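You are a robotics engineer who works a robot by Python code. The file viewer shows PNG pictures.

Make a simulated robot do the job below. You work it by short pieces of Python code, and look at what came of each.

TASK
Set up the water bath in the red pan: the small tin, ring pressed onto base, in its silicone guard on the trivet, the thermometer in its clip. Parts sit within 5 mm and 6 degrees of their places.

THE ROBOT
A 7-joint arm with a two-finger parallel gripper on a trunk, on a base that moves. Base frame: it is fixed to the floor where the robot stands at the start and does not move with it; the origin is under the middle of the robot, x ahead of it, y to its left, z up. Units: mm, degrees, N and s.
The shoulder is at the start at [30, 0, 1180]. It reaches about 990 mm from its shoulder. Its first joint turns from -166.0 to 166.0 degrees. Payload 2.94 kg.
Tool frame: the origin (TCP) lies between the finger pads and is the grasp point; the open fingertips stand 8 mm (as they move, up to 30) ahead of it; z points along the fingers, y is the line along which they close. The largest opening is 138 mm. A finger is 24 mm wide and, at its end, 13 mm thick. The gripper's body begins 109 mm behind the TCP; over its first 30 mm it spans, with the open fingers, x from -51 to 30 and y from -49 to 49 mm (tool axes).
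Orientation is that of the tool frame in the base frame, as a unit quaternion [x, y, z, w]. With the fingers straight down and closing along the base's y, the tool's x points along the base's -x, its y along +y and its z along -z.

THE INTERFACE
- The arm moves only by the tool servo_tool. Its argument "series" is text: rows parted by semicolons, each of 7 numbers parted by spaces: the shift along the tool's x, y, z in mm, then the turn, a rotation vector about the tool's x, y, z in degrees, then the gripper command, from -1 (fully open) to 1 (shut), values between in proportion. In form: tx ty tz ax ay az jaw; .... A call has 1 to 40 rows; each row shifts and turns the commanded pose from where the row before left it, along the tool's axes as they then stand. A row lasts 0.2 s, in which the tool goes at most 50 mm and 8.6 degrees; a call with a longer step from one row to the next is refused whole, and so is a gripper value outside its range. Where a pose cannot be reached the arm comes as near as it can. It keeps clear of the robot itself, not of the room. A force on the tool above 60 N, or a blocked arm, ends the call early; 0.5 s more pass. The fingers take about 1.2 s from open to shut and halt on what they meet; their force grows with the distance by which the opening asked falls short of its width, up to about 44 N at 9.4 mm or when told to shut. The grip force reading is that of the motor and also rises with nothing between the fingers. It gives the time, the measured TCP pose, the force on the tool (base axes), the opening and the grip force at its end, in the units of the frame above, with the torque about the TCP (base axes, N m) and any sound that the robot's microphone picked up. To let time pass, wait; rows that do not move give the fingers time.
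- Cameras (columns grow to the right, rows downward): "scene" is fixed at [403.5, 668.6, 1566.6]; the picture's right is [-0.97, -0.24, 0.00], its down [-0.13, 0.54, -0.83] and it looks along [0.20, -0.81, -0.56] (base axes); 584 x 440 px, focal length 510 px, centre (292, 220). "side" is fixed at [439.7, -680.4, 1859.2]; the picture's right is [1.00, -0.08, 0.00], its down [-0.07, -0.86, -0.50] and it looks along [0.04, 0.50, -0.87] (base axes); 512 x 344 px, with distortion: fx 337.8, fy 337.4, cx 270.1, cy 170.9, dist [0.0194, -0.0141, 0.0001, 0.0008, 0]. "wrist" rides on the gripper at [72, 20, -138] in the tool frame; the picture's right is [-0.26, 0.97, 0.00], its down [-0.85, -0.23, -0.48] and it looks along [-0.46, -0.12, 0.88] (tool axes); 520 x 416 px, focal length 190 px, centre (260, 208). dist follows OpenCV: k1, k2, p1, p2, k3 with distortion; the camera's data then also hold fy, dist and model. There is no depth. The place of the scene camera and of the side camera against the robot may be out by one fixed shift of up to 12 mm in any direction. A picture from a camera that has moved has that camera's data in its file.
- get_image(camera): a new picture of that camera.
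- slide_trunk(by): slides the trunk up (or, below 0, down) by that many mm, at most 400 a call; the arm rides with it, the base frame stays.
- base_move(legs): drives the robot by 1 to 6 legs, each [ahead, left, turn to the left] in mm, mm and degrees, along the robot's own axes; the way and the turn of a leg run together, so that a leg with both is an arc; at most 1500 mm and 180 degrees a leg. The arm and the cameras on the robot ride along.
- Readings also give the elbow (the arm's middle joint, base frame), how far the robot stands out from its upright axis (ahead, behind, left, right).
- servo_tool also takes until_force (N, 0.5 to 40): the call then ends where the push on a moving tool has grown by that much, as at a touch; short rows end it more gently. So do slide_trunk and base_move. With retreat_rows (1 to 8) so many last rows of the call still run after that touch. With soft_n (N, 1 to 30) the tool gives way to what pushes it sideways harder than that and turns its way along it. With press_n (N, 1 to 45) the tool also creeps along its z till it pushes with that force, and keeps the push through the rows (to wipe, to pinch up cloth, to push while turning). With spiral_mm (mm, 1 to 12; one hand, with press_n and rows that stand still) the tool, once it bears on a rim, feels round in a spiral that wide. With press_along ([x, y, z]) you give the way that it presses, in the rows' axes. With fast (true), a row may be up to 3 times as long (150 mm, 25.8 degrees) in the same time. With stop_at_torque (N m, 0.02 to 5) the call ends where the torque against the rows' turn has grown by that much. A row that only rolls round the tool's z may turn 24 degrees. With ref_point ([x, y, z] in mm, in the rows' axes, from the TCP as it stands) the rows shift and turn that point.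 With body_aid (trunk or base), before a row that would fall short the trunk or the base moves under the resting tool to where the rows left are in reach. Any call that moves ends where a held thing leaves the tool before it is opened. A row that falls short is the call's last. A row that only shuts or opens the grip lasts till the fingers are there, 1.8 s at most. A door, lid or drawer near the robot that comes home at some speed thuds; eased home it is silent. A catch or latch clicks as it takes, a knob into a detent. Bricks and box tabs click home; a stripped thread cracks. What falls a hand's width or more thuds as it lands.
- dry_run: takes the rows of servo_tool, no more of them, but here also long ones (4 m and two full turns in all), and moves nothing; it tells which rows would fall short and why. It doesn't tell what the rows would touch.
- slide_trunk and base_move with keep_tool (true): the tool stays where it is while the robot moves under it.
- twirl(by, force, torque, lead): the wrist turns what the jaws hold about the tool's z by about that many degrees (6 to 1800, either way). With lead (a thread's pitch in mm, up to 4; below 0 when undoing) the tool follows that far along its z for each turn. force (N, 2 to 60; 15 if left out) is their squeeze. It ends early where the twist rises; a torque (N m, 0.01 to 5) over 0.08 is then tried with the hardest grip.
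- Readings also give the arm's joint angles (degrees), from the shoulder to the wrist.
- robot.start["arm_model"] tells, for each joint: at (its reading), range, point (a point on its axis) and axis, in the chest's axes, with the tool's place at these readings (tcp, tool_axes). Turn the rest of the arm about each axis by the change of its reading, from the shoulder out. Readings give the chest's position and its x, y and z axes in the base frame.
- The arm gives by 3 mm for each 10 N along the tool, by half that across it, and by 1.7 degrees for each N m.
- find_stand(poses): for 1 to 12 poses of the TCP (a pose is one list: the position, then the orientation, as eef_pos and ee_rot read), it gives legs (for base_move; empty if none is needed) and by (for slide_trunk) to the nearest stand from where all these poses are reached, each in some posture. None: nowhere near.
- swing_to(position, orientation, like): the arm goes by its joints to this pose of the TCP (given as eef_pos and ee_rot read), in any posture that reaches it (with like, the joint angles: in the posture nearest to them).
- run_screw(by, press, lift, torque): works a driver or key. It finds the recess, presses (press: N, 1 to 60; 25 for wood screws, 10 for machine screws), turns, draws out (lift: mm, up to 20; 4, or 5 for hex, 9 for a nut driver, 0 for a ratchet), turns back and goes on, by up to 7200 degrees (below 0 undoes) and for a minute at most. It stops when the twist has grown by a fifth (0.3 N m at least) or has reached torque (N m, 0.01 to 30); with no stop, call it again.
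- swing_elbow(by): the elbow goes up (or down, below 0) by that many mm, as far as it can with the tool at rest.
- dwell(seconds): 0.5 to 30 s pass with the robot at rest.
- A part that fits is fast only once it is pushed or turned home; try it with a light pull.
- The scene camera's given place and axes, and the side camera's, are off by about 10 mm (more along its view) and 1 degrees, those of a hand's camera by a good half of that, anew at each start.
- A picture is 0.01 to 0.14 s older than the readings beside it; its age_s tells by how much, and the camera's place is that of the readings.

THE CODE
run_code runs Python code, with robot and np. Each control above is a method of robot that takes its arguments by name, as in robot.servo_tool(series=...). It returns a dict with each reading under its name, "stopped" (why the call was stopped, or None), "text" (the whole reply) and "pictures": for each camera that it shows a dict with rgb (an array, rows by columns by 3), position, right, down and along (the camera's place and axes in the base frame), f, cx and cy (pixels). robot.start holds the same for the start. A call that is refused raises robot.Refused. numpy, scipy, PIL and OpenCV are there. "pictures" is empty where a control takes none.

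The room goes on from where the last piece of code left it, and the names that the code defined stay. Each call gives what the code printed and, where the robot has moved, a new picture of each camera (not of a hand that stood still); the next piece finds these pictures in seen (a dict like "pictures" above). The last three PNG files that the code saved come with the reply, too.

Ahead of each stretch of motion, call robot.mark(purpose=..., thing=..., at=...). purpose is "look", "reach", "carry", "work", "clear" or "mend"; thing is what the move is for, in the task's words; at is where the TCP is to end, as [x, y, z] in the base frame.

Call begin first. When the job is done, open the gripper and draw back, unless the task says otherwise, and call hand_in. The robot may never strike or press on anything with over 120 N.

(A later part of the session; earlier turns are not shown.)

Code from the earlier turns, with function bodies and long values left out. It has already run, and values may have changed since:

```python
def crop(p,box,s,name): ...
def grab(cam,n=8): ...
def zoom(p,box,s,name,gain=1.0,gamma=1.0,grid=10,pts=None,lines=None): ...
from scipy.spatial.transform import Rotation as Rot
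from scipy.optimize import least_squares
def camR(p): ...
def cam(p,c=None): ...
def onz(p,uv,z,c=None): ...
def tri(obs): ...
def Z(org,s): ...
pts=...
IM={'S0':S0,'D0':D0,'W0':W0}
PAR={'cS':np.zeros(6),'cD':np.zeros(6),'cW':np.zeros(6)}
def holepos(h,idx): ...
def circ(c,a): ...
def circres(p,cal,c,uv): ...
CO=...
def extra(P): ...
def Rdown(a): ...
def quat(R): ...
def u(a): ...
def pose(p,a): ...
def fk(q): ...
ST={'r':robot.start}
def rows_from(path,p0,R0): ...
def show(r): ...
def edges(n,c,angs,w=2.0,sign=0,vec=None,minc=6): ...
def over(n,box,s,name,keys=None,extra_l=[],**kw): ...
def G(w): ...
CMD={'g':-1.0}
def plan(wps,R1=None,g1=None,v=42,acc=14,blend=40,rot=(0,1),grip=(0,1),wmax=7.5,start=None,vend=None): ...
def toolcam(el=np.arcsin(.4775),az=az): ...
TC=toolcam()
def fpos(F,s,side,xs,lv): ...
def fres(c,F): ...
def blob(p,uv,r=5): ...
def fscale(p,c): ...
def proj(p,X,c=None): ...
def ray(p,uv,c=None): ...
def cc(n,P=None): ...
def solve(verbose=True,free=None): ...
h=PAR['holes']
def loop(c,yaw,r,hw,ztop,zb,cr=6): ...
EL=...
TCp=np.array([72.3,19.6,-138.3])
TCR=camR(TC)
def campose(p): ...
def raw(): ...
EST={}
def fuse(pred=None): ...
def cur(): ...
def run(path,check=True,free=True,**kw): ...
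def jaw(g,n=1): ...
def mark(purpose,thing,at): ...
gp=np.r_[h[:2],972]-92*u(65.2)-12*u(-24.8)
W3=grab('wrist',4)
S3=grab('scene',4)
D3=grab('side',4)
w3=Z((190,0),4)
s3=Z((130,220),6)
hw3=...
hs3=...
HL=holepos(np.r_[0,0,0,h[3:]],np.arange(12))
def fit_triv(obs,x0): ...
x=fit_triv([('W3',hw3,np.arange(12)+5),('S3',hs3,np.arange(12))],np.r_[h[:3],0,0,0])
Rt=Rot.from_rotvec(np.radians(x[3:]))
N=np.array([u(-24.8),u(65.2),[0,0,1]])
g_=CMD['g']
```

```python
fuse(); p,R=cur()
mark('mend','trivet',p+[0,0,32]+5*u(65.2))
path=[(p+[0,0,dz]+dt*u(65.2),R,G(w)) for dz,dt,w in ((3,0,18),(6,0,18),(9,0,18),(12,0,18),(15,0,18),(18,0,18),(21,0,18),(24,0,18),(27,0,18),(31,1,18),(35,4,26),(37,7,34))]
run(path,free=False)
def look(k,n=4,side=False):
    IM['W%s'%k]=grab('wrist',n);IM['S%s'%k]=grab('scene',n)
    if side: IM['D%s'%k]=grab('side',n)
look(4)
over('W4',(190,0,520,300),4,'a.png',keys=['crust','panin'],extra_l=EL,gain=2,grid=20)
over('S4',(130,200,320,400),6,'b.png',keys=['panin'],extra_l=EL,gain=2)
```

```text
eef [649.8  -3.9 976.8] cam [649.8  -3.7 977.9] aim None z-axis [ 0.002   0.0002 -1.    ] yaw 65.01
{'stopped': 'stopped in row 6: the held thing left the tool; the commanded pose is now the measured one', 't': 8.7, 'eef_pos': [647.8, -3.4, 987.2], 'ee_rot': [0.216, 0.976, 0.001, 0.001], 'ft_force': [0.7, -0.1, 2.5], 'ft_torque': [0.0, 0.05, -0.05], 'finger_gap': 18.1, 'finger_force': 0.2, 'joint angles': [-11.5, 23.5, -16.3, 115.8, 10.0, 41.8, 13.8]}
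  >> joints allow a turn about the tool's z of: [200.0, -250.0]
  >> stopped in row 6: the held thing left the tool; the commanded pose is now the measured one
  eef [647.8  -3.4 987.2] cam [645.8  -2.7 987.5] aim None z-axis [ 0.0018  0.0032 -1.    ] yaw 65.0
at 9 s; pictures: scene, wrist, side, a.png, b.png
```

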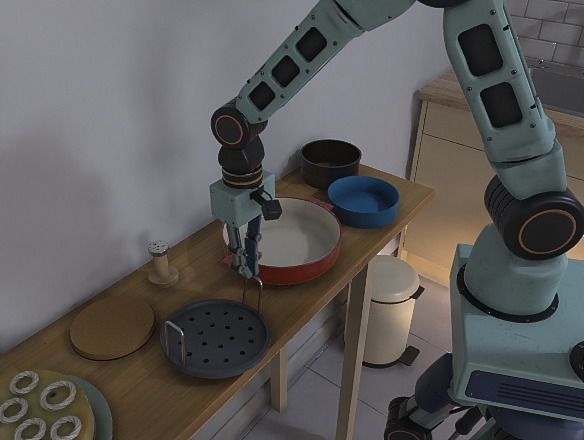

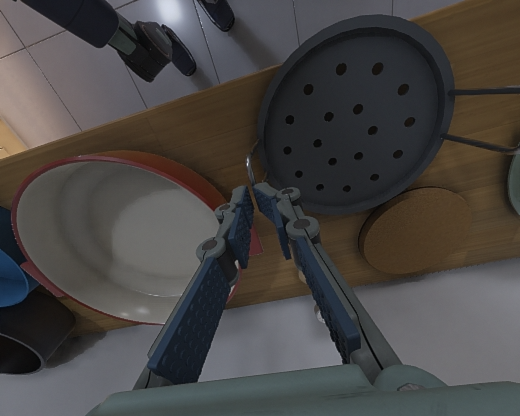

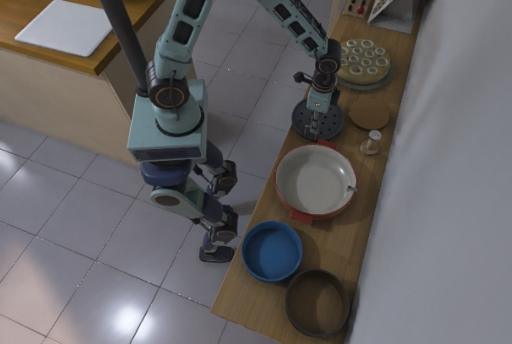

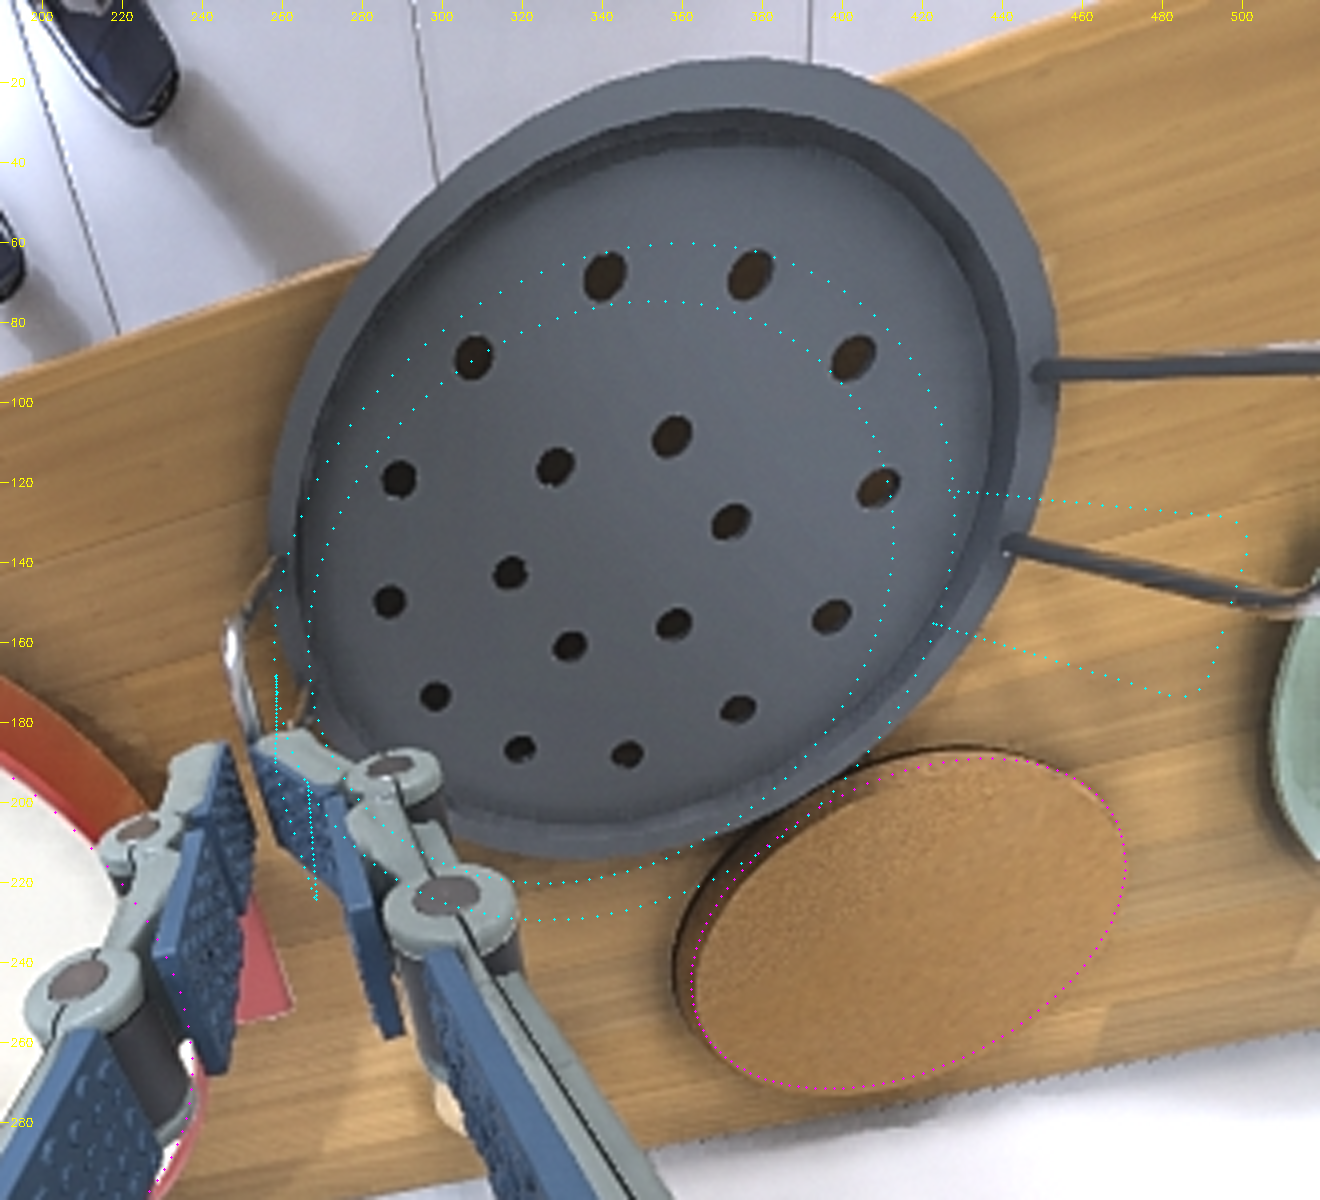

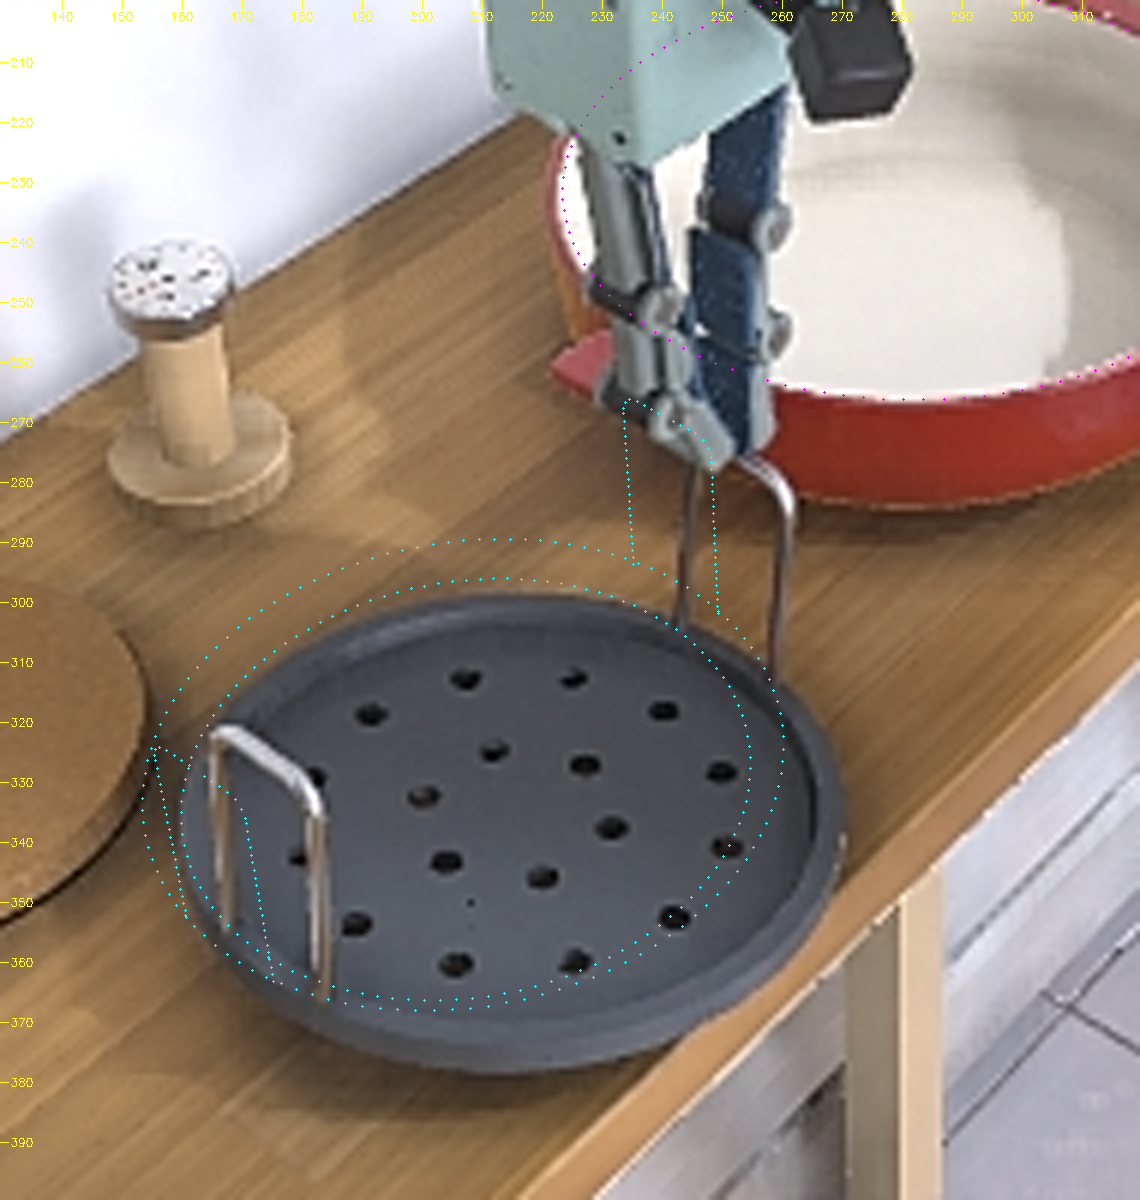

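```python
p,R=cur(); R=Rdown(65.2)
mark('mend','trivet',p+[0,0,19]+9*u(65.2))
path=[(p+[0,0,dz]+dt*u(65.2),R,G(w)) for dz,dt,w in ((2.5,0,18),(5,0,18),(7,0,18),(9,0,18),(11,0,18),(14,1,18),(17,5,26),(19,9,34))]
run(path,free=False)
look(5)
over('W5',(190,0,520,300),4,'a.png',keys=['crust','panin'],extra_l=EL,gain=2,grid=20)
over('S5',(130,200,320,400),6,'b.png',keys=['panin'],extra_l=EL,gain=2)
```

```text
{'stopped': None, 't': 10.8, 'eef_pos': [648.7, 6.0, 1005.8], 'ee_rot': [0.217, 0.976, 0.0, -0.001], 'ft_force': [-0.1, -0.5, -1.2], 'ft_torque': [0.0, -0.02, -0.01], 'finger_gap': 33.8, 'finger_force': 0.0, 'joint angles': [-13.0, 21.9, -16.7, 114.2, 8.8, 45.2, 16.0]}
  >> joints allow a turn about the tool's z of: [200.0, -250.0]
  eef [ 648.7    6.  1005.8] cam [ 649.5    4.9 1007.3] aim None z-axis [-0.0027  0.0013 -1.    ] yaw 64.94
at 11 s; pictures: scene, wrist, side, a.png, b.png
```

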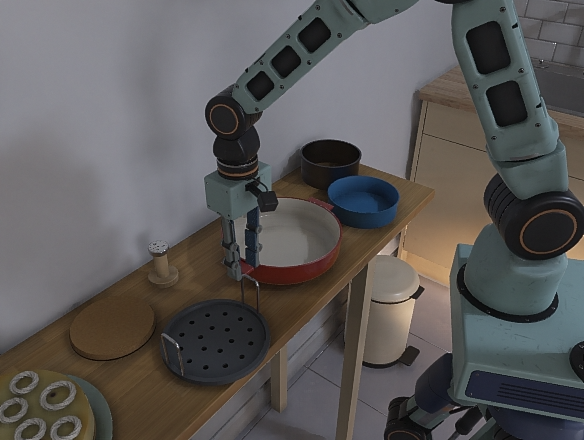

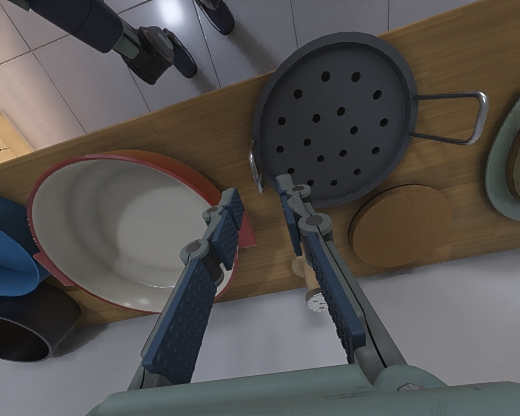

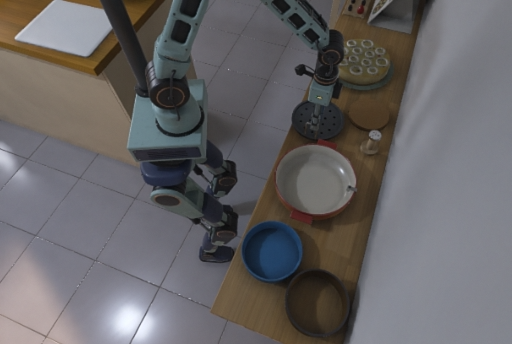

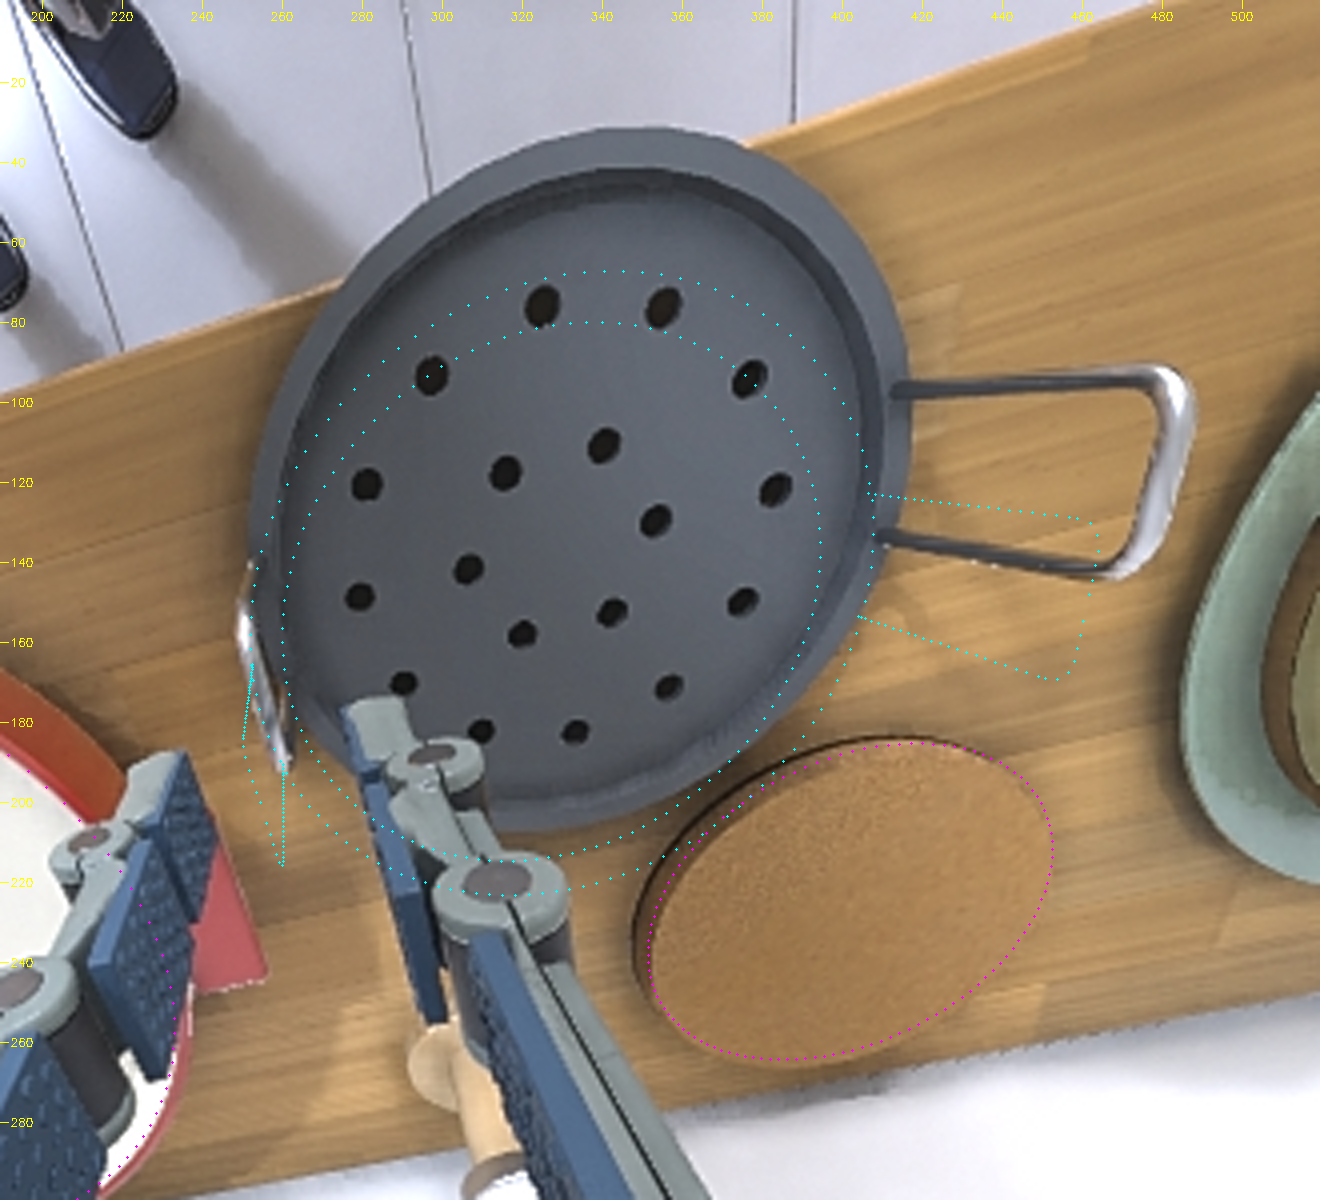

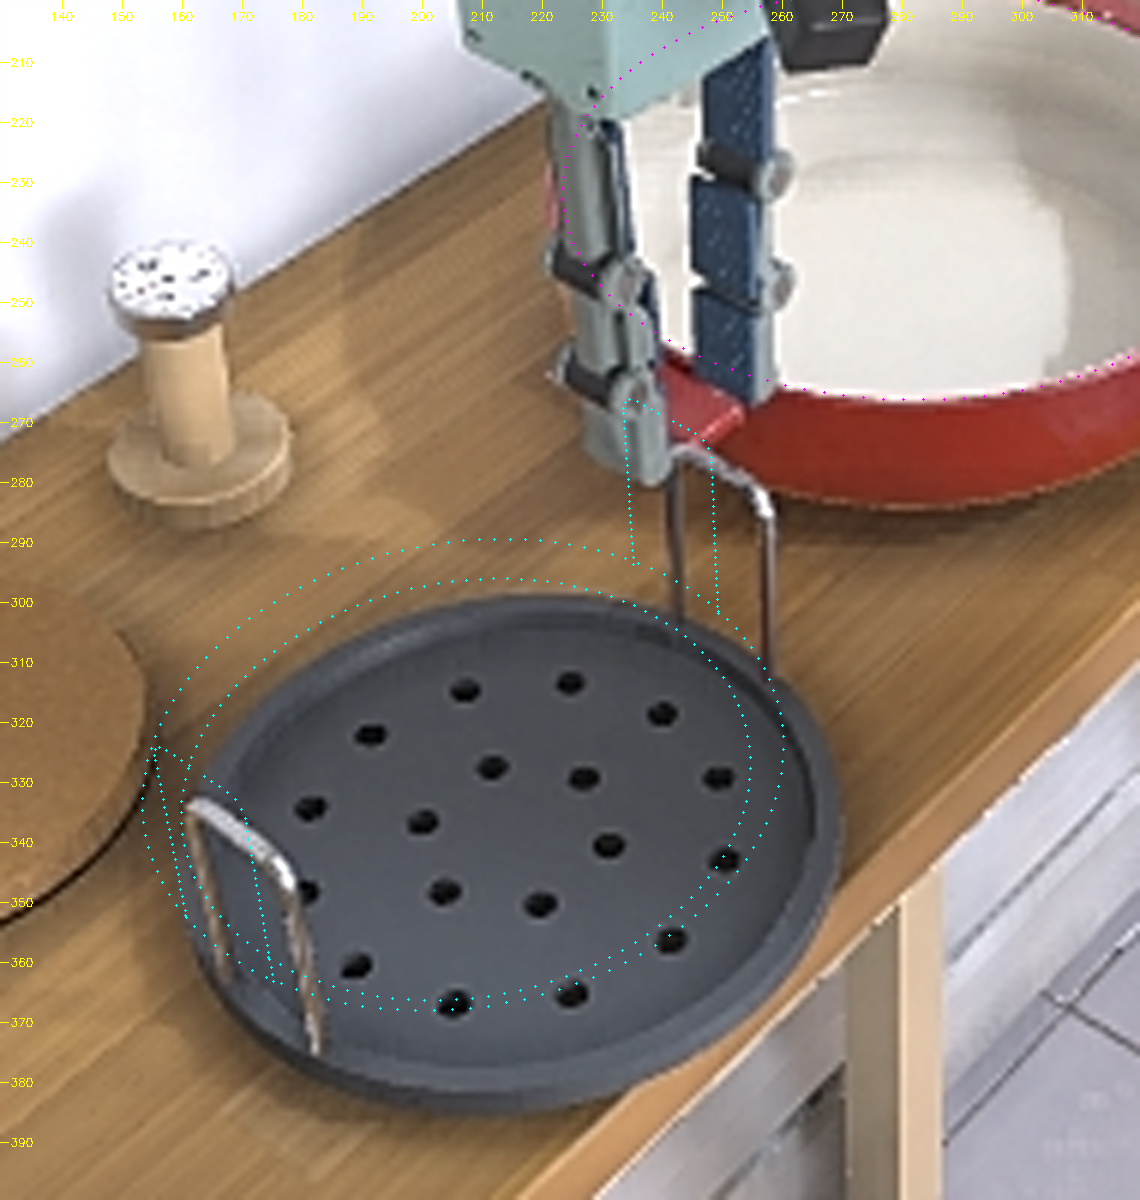

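```python
for n in ('W3','W4','W5'):
    PAR['j'+n]=np.zeros(6)
    CO['panin'].append((n,edges(n,PAR['panin'],np.r_[105:315:4],3,-1,(0,1,1))))
CO['panin']=[(n,uv) if n!='W2' else (n,edges(n,PAR['panin'],np.r_[105:315:4],2.5,-1,(0,1,1))) for n,uv in CO['panin']]
pts['pa']+=[('W3',w3((291,1028))),('W4',w3((294,1012))),('W5',w3((269,979)))]
PAR['baseb'][2]+=0
CO['crust'].append(('W5',w3((651,945),(680,860),(760,785),(900,743),(1000,770),(1050,850),(1010,955),(900,1042),(790,1067),(690,1030))))
CO['crust'].append(('W4',w3((693,975),(725,885),(810,808),(980,755),(1075,780),(1124,865),(1075,975),(950,1068),(830,1093),(730,1058))))
solve(['cS','cW','f','panin','holes','crust','baseb','guard','ring','jW2','jW3','jW4','jW5'])
h=PAR['holes'];HL=holepos(np.r_[0,0,0,h[3:]],np.arange(12))
hw5=blob(IM['W5'],w3((542,306),(664,307),(749,378),(775,489),(743,601),(669,687),(576,732),(360,596),(367,484),(432,375)),7)
s5=Z((130,200),6)
hs5=s5((465,690),(570,683),(662,713),(718,778),(724,860),(671,940),(571,994),(454,1003),(357,965),(311,808),(371,735))
x=fit_triv([('W5',hw5,[5,6,7,8,9,10,11,2,3,4])],np.r_[h[:3],0,0,0])
x2=fit_triv([('W5',hw5,[5,6,7,8,9,10,11,2,3,4]),('S5',hs5,[0,1,2,3,4,5,6,7,8,10,11])],np.r_[h[:3],0,0,0])
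print('shift',N@(x[:3]-h[:3]))
yw=65.1+x[5]
EL=[loop(x,yw,92,18.5,966,895),loop(x,yw+180,92,18.5,966,895),circ([x[0],x[1],896,94],np.arange(0,360,3))]
gp=np.r_[x[:2],970]-92*u(yw)+12*u(yw-90);print(gp,N@(gp-cur()[0]))
over('W5',(0,0,520,340),2.8,'a.png',keys=['crust','panin'],extra_l=EL,gain=1.6,grid=20)
```

```text
rms 0.720271750348532 cost 163.1569312936191
cS [-14.79  -8.31  -3.29  -1.05   1.07  -0.22] +- [2.6 2.6 7.1 0.1 0.1 0.1]
cW [ 1.55 -1.73 13.35  0.08 -0.33  0.3 ] +- [0.2 0.4 0.8 0.1 0.1 0.1]
holes [698.4  75.4 886.9  62.2 -54.8] +- [0.8 0.8 1.2 0.2 0.1]
panin [ 623.6 -177.2  943.4  122.4] +- [0.7 0.6 1.  0.4]
guard [ 474.1 -388.3  927.2   85.4] +- [1.  1.  1.2 0.3]
ring [ 577.2 -534.4  948.1   81.1] +- [1.1 1.4 1.3 0.4]
crust [868.1  105.42 888.29  73.49] +- [1.2 0.9 1.3 0.3]
baseb [868.1 105.5 881.1  76.9] +- [1.3 0.9 1.5 0.9]
jW2 [ 0.18  1.22  0.03 -0.06  0.02 -0.03] +- [0.6 0.6 0.5 0.1 0.1 0.1]
f [ 0.39 -0.08  0.52] +- [0.7 0.8 0.4]
jW3 [-0.72 -0.65  0.12  0.04  0.    0.02] +- [0.7 0.6 0.6 0.1 0.1 0.1]
jW4 [ 0.27  0.28  0.12 -0.01 -0.01  0.  ] +- [0.6 0.5 0.5 0.1 0.1 0.1]
jW5 [ 0.11 -0.56 -0.32  0.04 -0.01  0.01] +- [0.7 0.6 0.5 0.1 0.1 0.1]
rms 0.06 [676.97  94.65 887.29   0.36   0.13  -1.32]
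rms 0.16 [676.91  94.73 887.08   0.15   0.23  -1.25]
shift [-27.53107049   8.47463624   0.39613211]
[647.09292636   6.81164593 970.        ] [ -2.40188858   0.36883809 -36.55111562]
at 11 s; pictures: a.png
```

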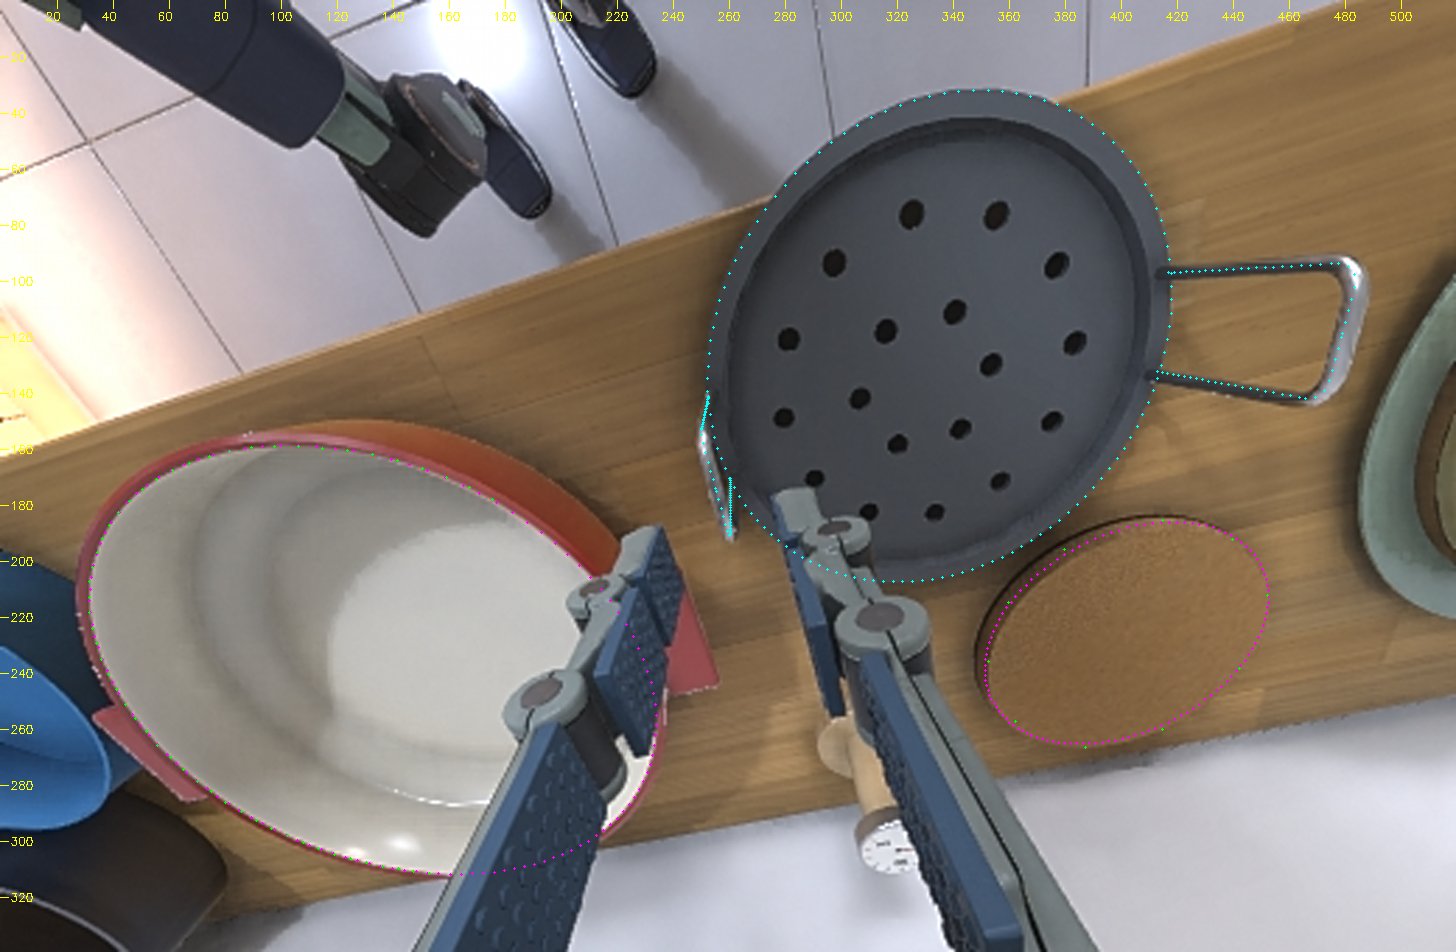

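```python
gp[2]=969
mark('reach','trivet',gp)
r=run(plan([gp],Rdown(yw),G(22),v=8,acc=5,grip=(.3,.9)),until_force=3)
if not r['stopped']:
    jaw(1)
look(6)
over('W6',(190,0,520,300),4,'a.png',keys=['crust','panin'],extra_l=EL,gain=2,grid=20)
zoom(IM['S6'],(205,225,285,325),10,'b.png',gain=1.8)
```

```text
{'stopped': None, 't': 12.8, 'eef_pos': [649.5, 6.6, 966.3], 'ee_rot': [0.225, 0.974, -0.002, 0.004], 'ft_force': [0.4, -0.4, -0.2], 'ft_torque': [0.0, 0.01, 0.0], 'finger_gap': 22.3, 'finger_force': 0.0, 'joint angles': [-12.5, 26.0, -15.8, 116.2, 10.5, 38.8, 16.0]}
  >> joints allow a turn about the tool's z of: [200.0, -250.0]
  eef [649.5   6.6 966.3] cam [650.    6.8 967.3] aim [647.1   6.8 969. ] z-axis [ 0.0058 -0.0045 -1.    ] yaw 63.89
{'stopped': None, 't': 13.5, 'eef_pos': [648.9, 6.7, 966.9], 'ee_rot': [0.225, 0.974, 0.002, 0.005], 'ft_force': [-0.2, 0.3, 0.7], 'ft_torque': [0.29, -0.12, 0.07], 'finger_gap': 4.7, 'finger_force': 42.3, 'joint angles': [-12.0, 25.8, -15.5, 116.3, 10.9, 38.7, 15.3]}
  >> mean force: [-0.06, -0.33, 0.72]
  >> joints allow a turn about the tool's z of: [200.0, -250.0]
  eef [648.9   6.7 966.9] cam [649.3   6.6 968.2] aim [648.9   6.7 967.5] z-axis [ 0.0092  0.0031 -1.    ] yaw 64.01
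at 14 s; pictures: scene, wrist, side, a.png, b.png
```

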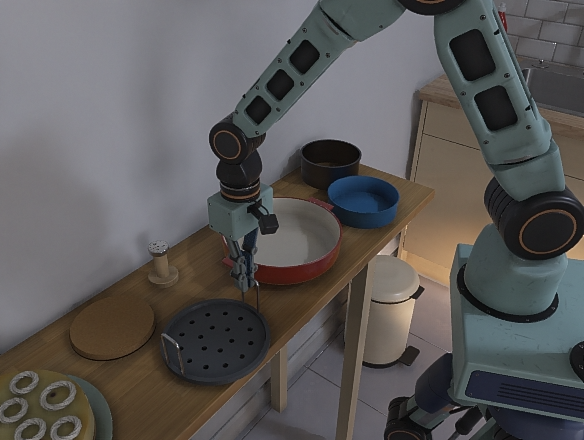

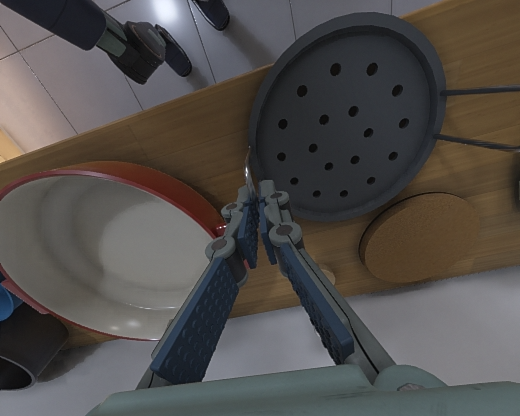

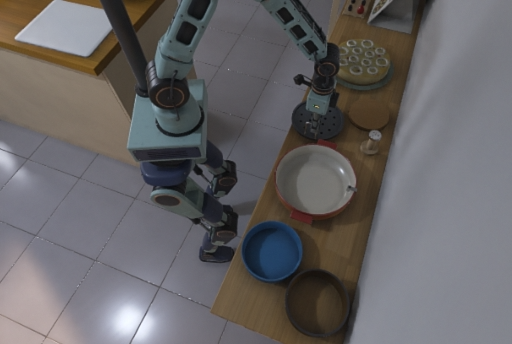

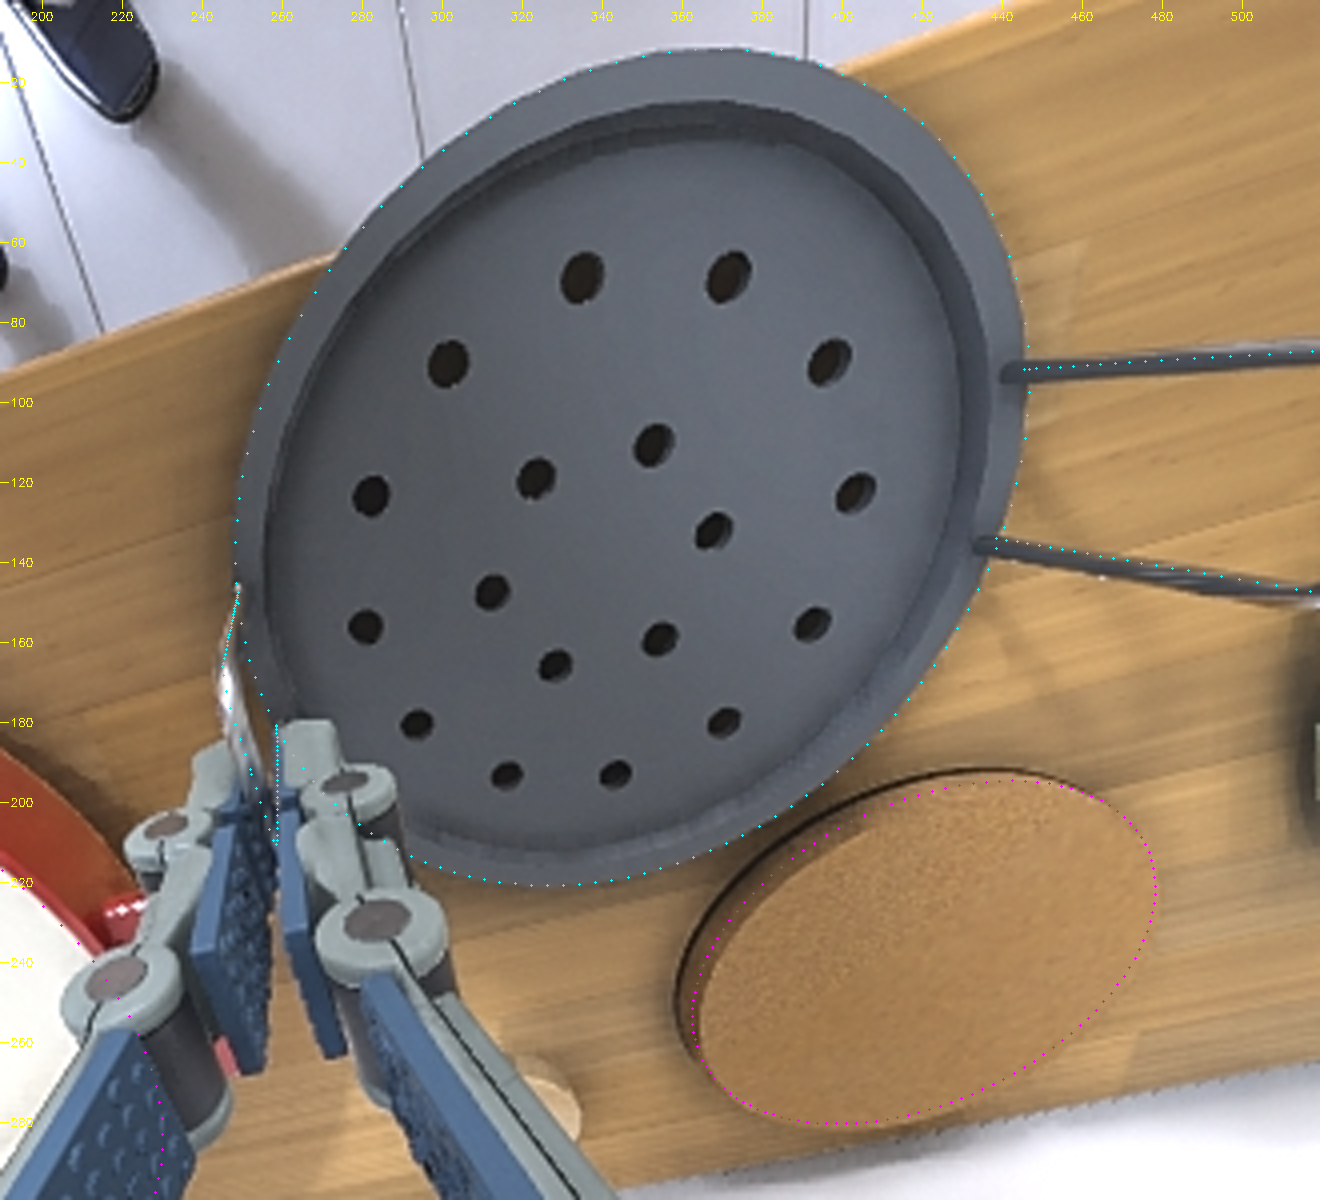

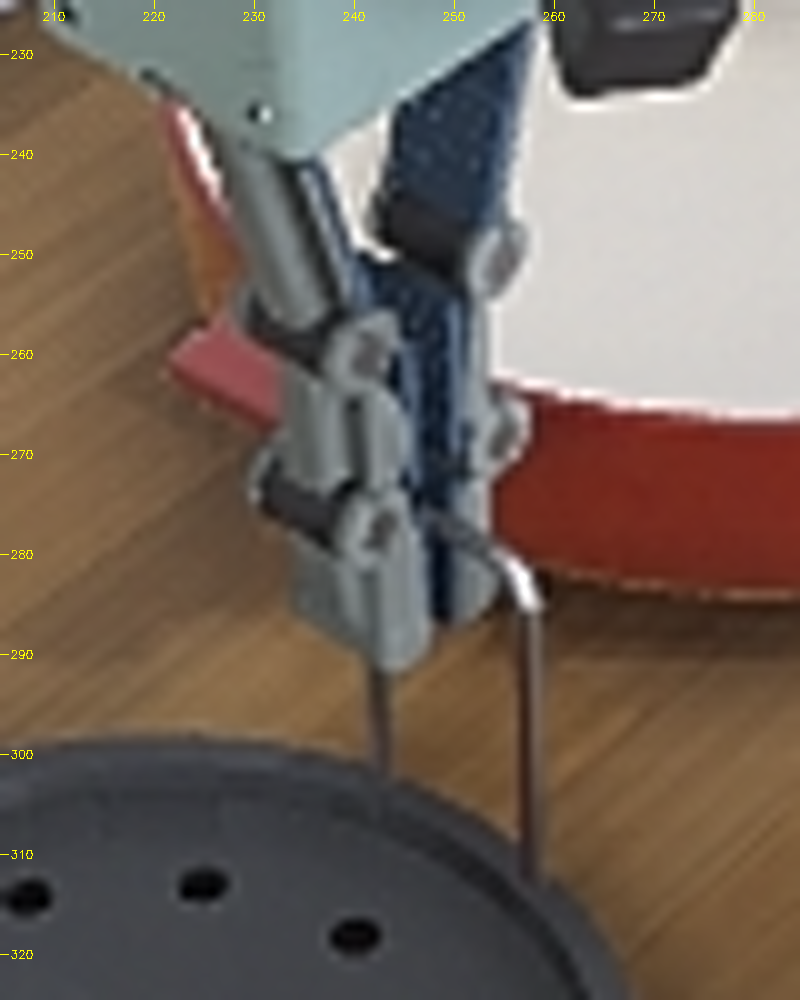

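```python
p,R=cur()
PAR['jW6']=np.zeros(6);CO['panin'].append(('W6',edges('W6',PAR['panin'],np.r_[105:315:4],3,-1,(0,1,1))))
hw6=blob(IM['W6'],w3((582,277),(729,276),(830,361),(855,492),(812,623),(724,721),(616,774),(507,775),(417,723),(366,626),(371,495),(448,363)),8)
solve(['jW6'],free=['jW6'])
x6=fit_triv([('W6',hw6,np.arange(12)+5)],x)
off=p-x6[:3]; pc=PAR['panin'][:2]
tg=np.r_[pc+off[:2],p[2]+88]
mark('carry','trivet',np.r_[tg[:2],p[2]+5])
run(plan([p+[0,0,105],tg+[0,0,17],tg],Rdown(yw),v=30,acc=8,blend=[30,40]))
look(7)
over('W7',(0,0,520,340),2.8,'a.png',keys=['guard','ring','panin'],gain=1.6,grid=20)
over('S7',(200,110,400,300),6,'b.png',keys=['panin'],gain=1.6)
```

```text
rms 0.7024192069216453 cost 165.0613678111821
jW6 [-0.31 -0.37 -0.84 -0.02 -0.01  0.01] +- [0.6 0.4 0.5 0.1 0.1 0.1]
rms 0.07 [676.48  94.52 888.58   0.02   0.26  -1.34]
{'stopped': None, 't': 17.2, 'eef_pos': [596.2, -266.6, 1058.1], 'ee_rot': [0.225, 0.974, -0.005, -0.003], 'ft_force': [0.3, 0.4, -1.5], 'ft_torque': [-0.16, 0.09, 0.0], 'finger_gap': 4.7, 'finger_force': 42.3, 'joint angles': [15.5, 23.4, -25.5, 103.3, 11.0, 56.0, -19.6]}
  >> joints allow a turn about the tool's z of: [230.0, -170.0]
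  eef [ 596.2 -266.6 1058.1] cam [ 596.7 -264.8 1057.1] aim [ 596.2 -265.  1055.6] z-axis [-0.0086 -0.0081 -0.9999] yaw 63.94
at 17 s; pictures: scene, wrist, side, a.png, b.png
```

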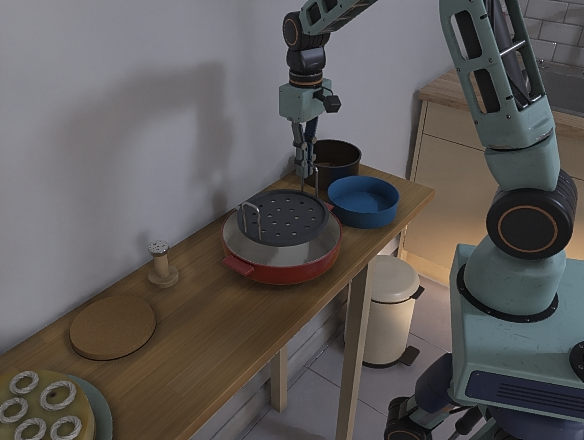

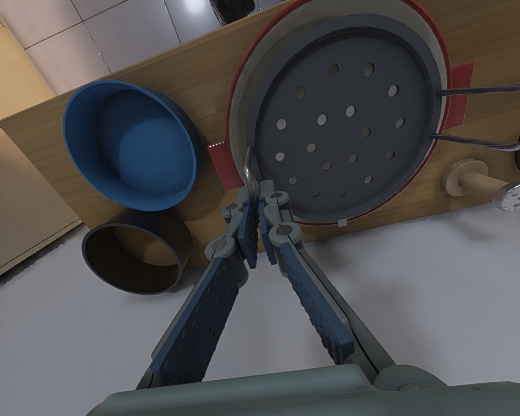

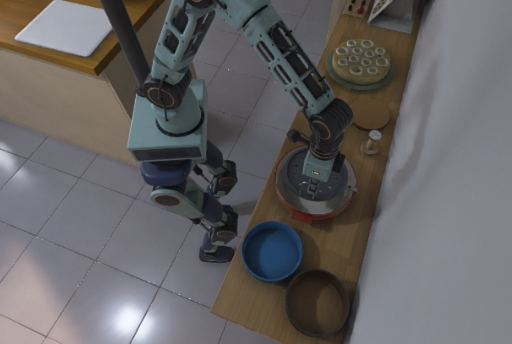

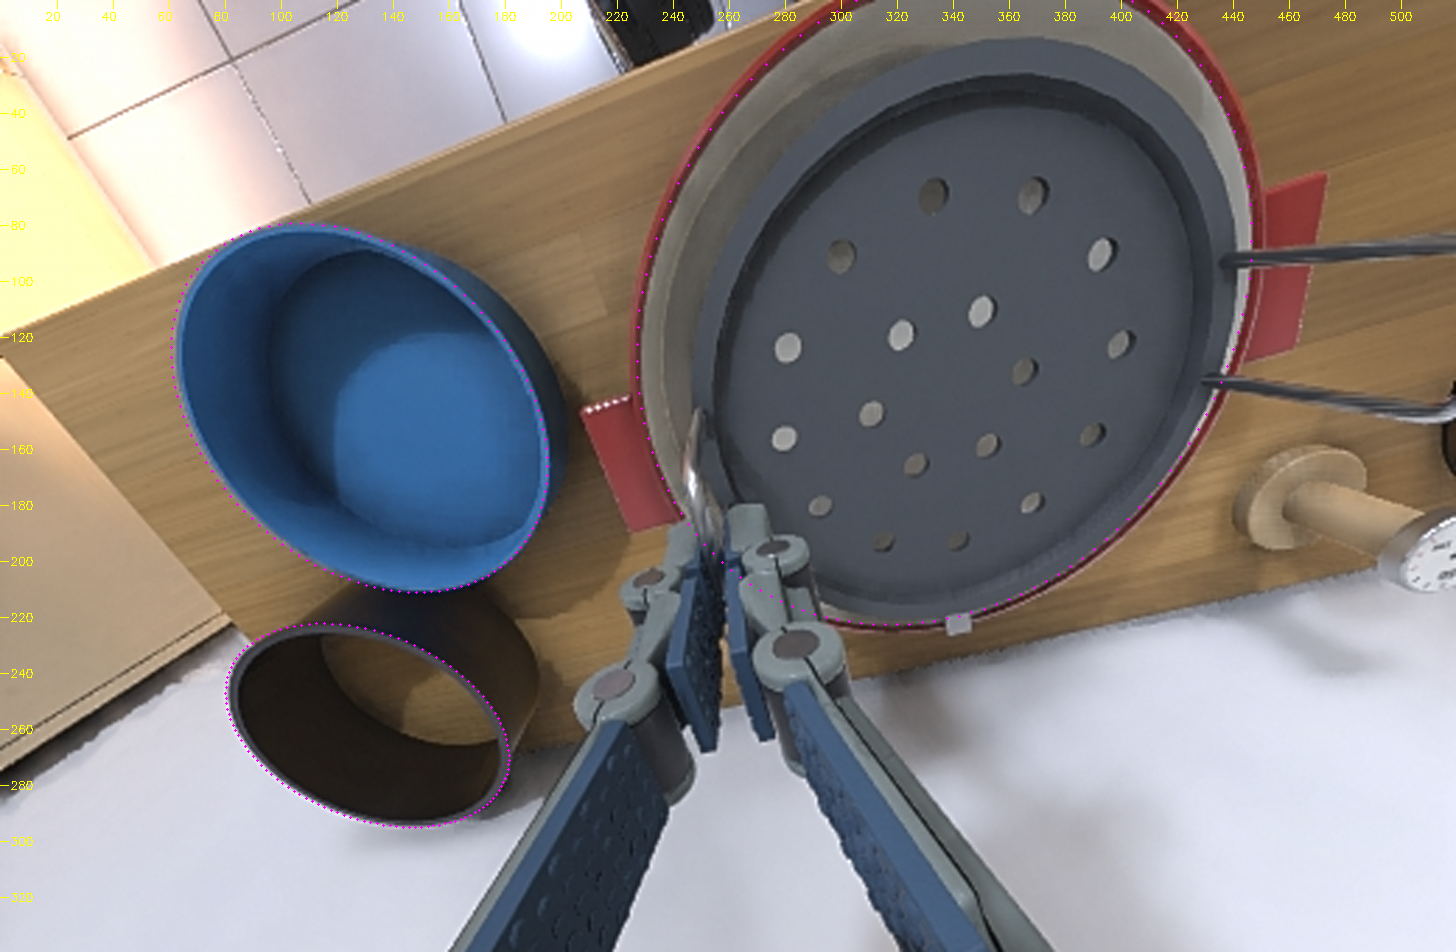

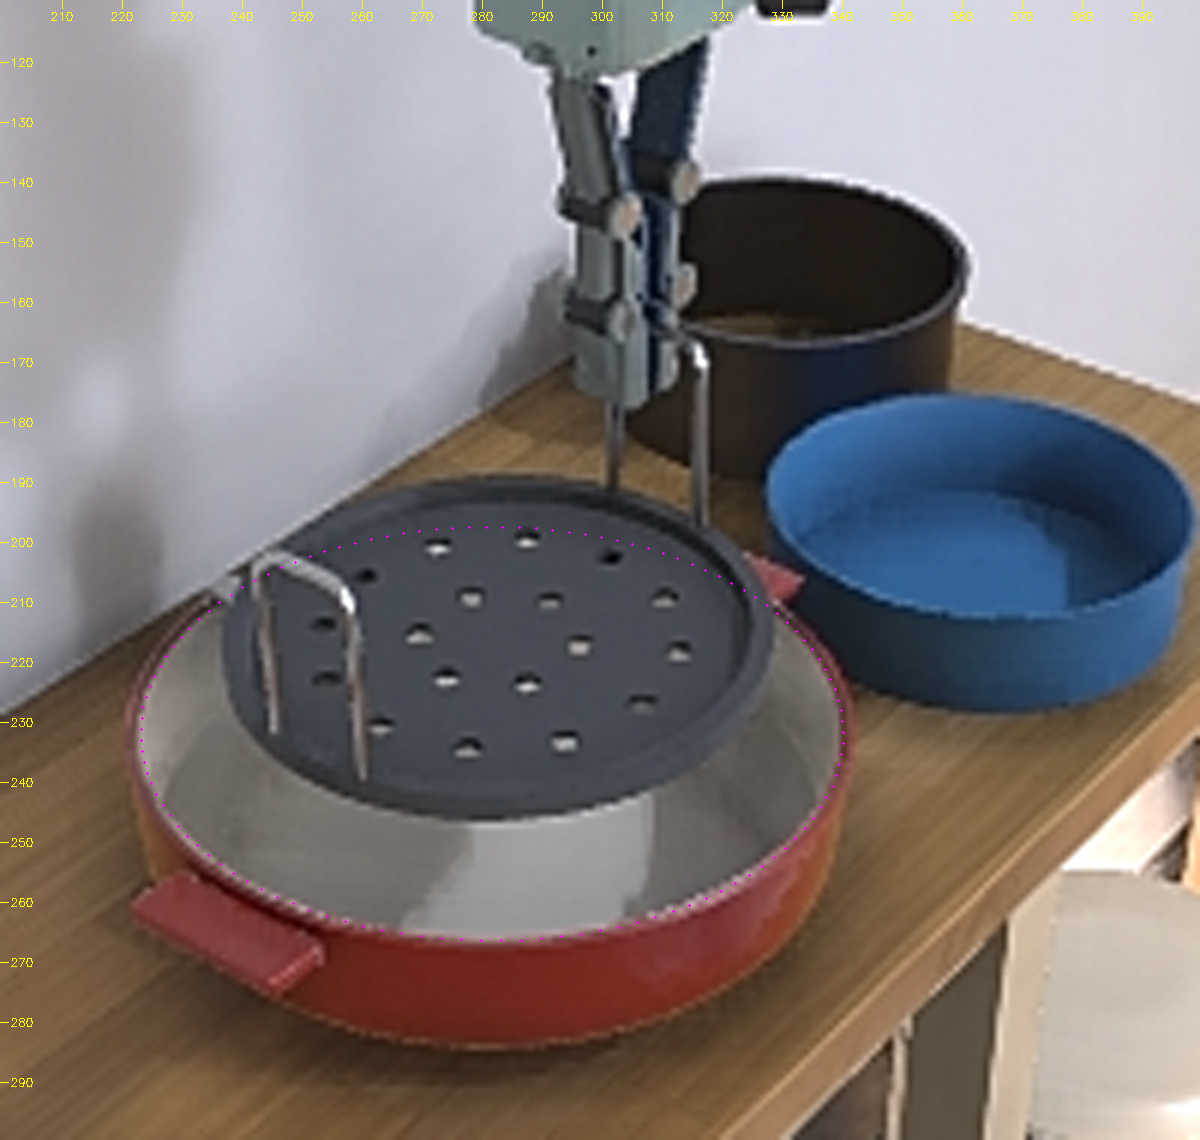

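```python
w7=Z((0,0),2.8);s7=Z((200,110),6);PAR['jW7']=np.zeros(6)
CO['panin'].append(('W7',edges('W7',PAR['panin'],np.r_[0:50:4,60:68:4,82:130:4,175:255:4],3.5,-1,(-.5,1,1))))
CO['guard'].append(('W7',np.r_[edges('W7',PAR['guard'],np.r_[130:370:5],2.5,-1,(-1,0,1)),edges('W7',PAR['guard'],np.r_[15:120:5],2.5,-1)]))
CO['ring'].append(('W7',edges('W7',PAR['ring'],np.r_[220:380:5],2.5,1)))
for k,q in (('pa',(1299,346)),('pb',(1328,171)),('pc',(632,533)),('pd',(579,409))): pts[k].append(('W7',w7(q)))
solve(['cS','cW','f','panin','holes','crust','baseb','guard','ring','jW7','clip','dial'])
h=PAR['holes'];HL=holepos(np.r_[0,0,0,h[3:]],np.arange(12))
hw7=w7((933,196),(1033,195),(1102,254),(1121,344),(1092,434),(1032,502),(958,540),(884,542),(820,505),(784,438),(788,347),(841,256))
hs7=s7((438,545),(527,538),(609,557),(665,598),(679,650),(643,702),(565,741),(468,746),(327,678),(323,624))
x7=fit_triv([('W7',hw7,np.arange(12)+5)],np.r_[pc,975,0,0,0])
x7=fit_triv([('W7',hw7,np.arange(12)+5),('S7',hs7,[0,1,2,3,4,5,6,7,9,10])],x7)
print(N@x7[3:], x7[:2]-PAR['panin'][:2])
over('W7',(0,0,520,340),2.8,'a.png',keys=['guard','ring','panin'],gain=1.6,grid=20)
```

```text
rms 0.6696709207937096 cost 179.5841240819702
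cS [-15.62  -8.41  -2.36  -1.06   1.11  -0.22] +- [2.5 2.5 7.  0.1 0.1 0.1]
cW [ 1.46 -1.77 13.25  0.07 -0.3   0.28] +- [0.2 0.4 0.8 0.1 0.1 0.1]
dial [838.4 -41.7 958. ] +- [1.7 1.4 1.8]
clip [ 720.37 -222.68  949.24] +- [1.6 1.5 2. ]
holes [698.7  75.2 886.7  62.1 -54.9] +- [0.7 0.7 1.2 0.2 0.1]
panin [ 624.1 -177.1  943.2  122.2] +- [0.6 0.5 1.  0.3]
guard [ 474.2 -387.8  927.1   85.2] +- [0.8 0.8 1.1 0.3]
ring [ 577.2 -533.9  947.9   81. ] +- [1.  1.2 1.1 0.3]
crust [868.22 105.25 888.19  73.44] +- [1.2 0.8 1.3 0.3]
baseb [868.3 105.3 881.   76.8] +- [1.2 0.9 1.5 0.9]
f [ 0.38 -0.03  0.65] +- [0.7 0.8 0.4]
jW7 [-0.71 -0.28 -0.78  0.02  0.01 -0.14] +- [0.6 0.6 0.6 0.1 0.1 0.1]
rms 0.19 [ 621.58 -179.17  973.65   -1.63    1.7    -1.23]
rms 0.26 [ 621.58 -179.3   974.19   -1.66    1.9    -1.19]
[-2.302062    1.02746195 -1.18922103] [-2.47361969 -2.15657789]
at 17 s; pictures: a.png
```

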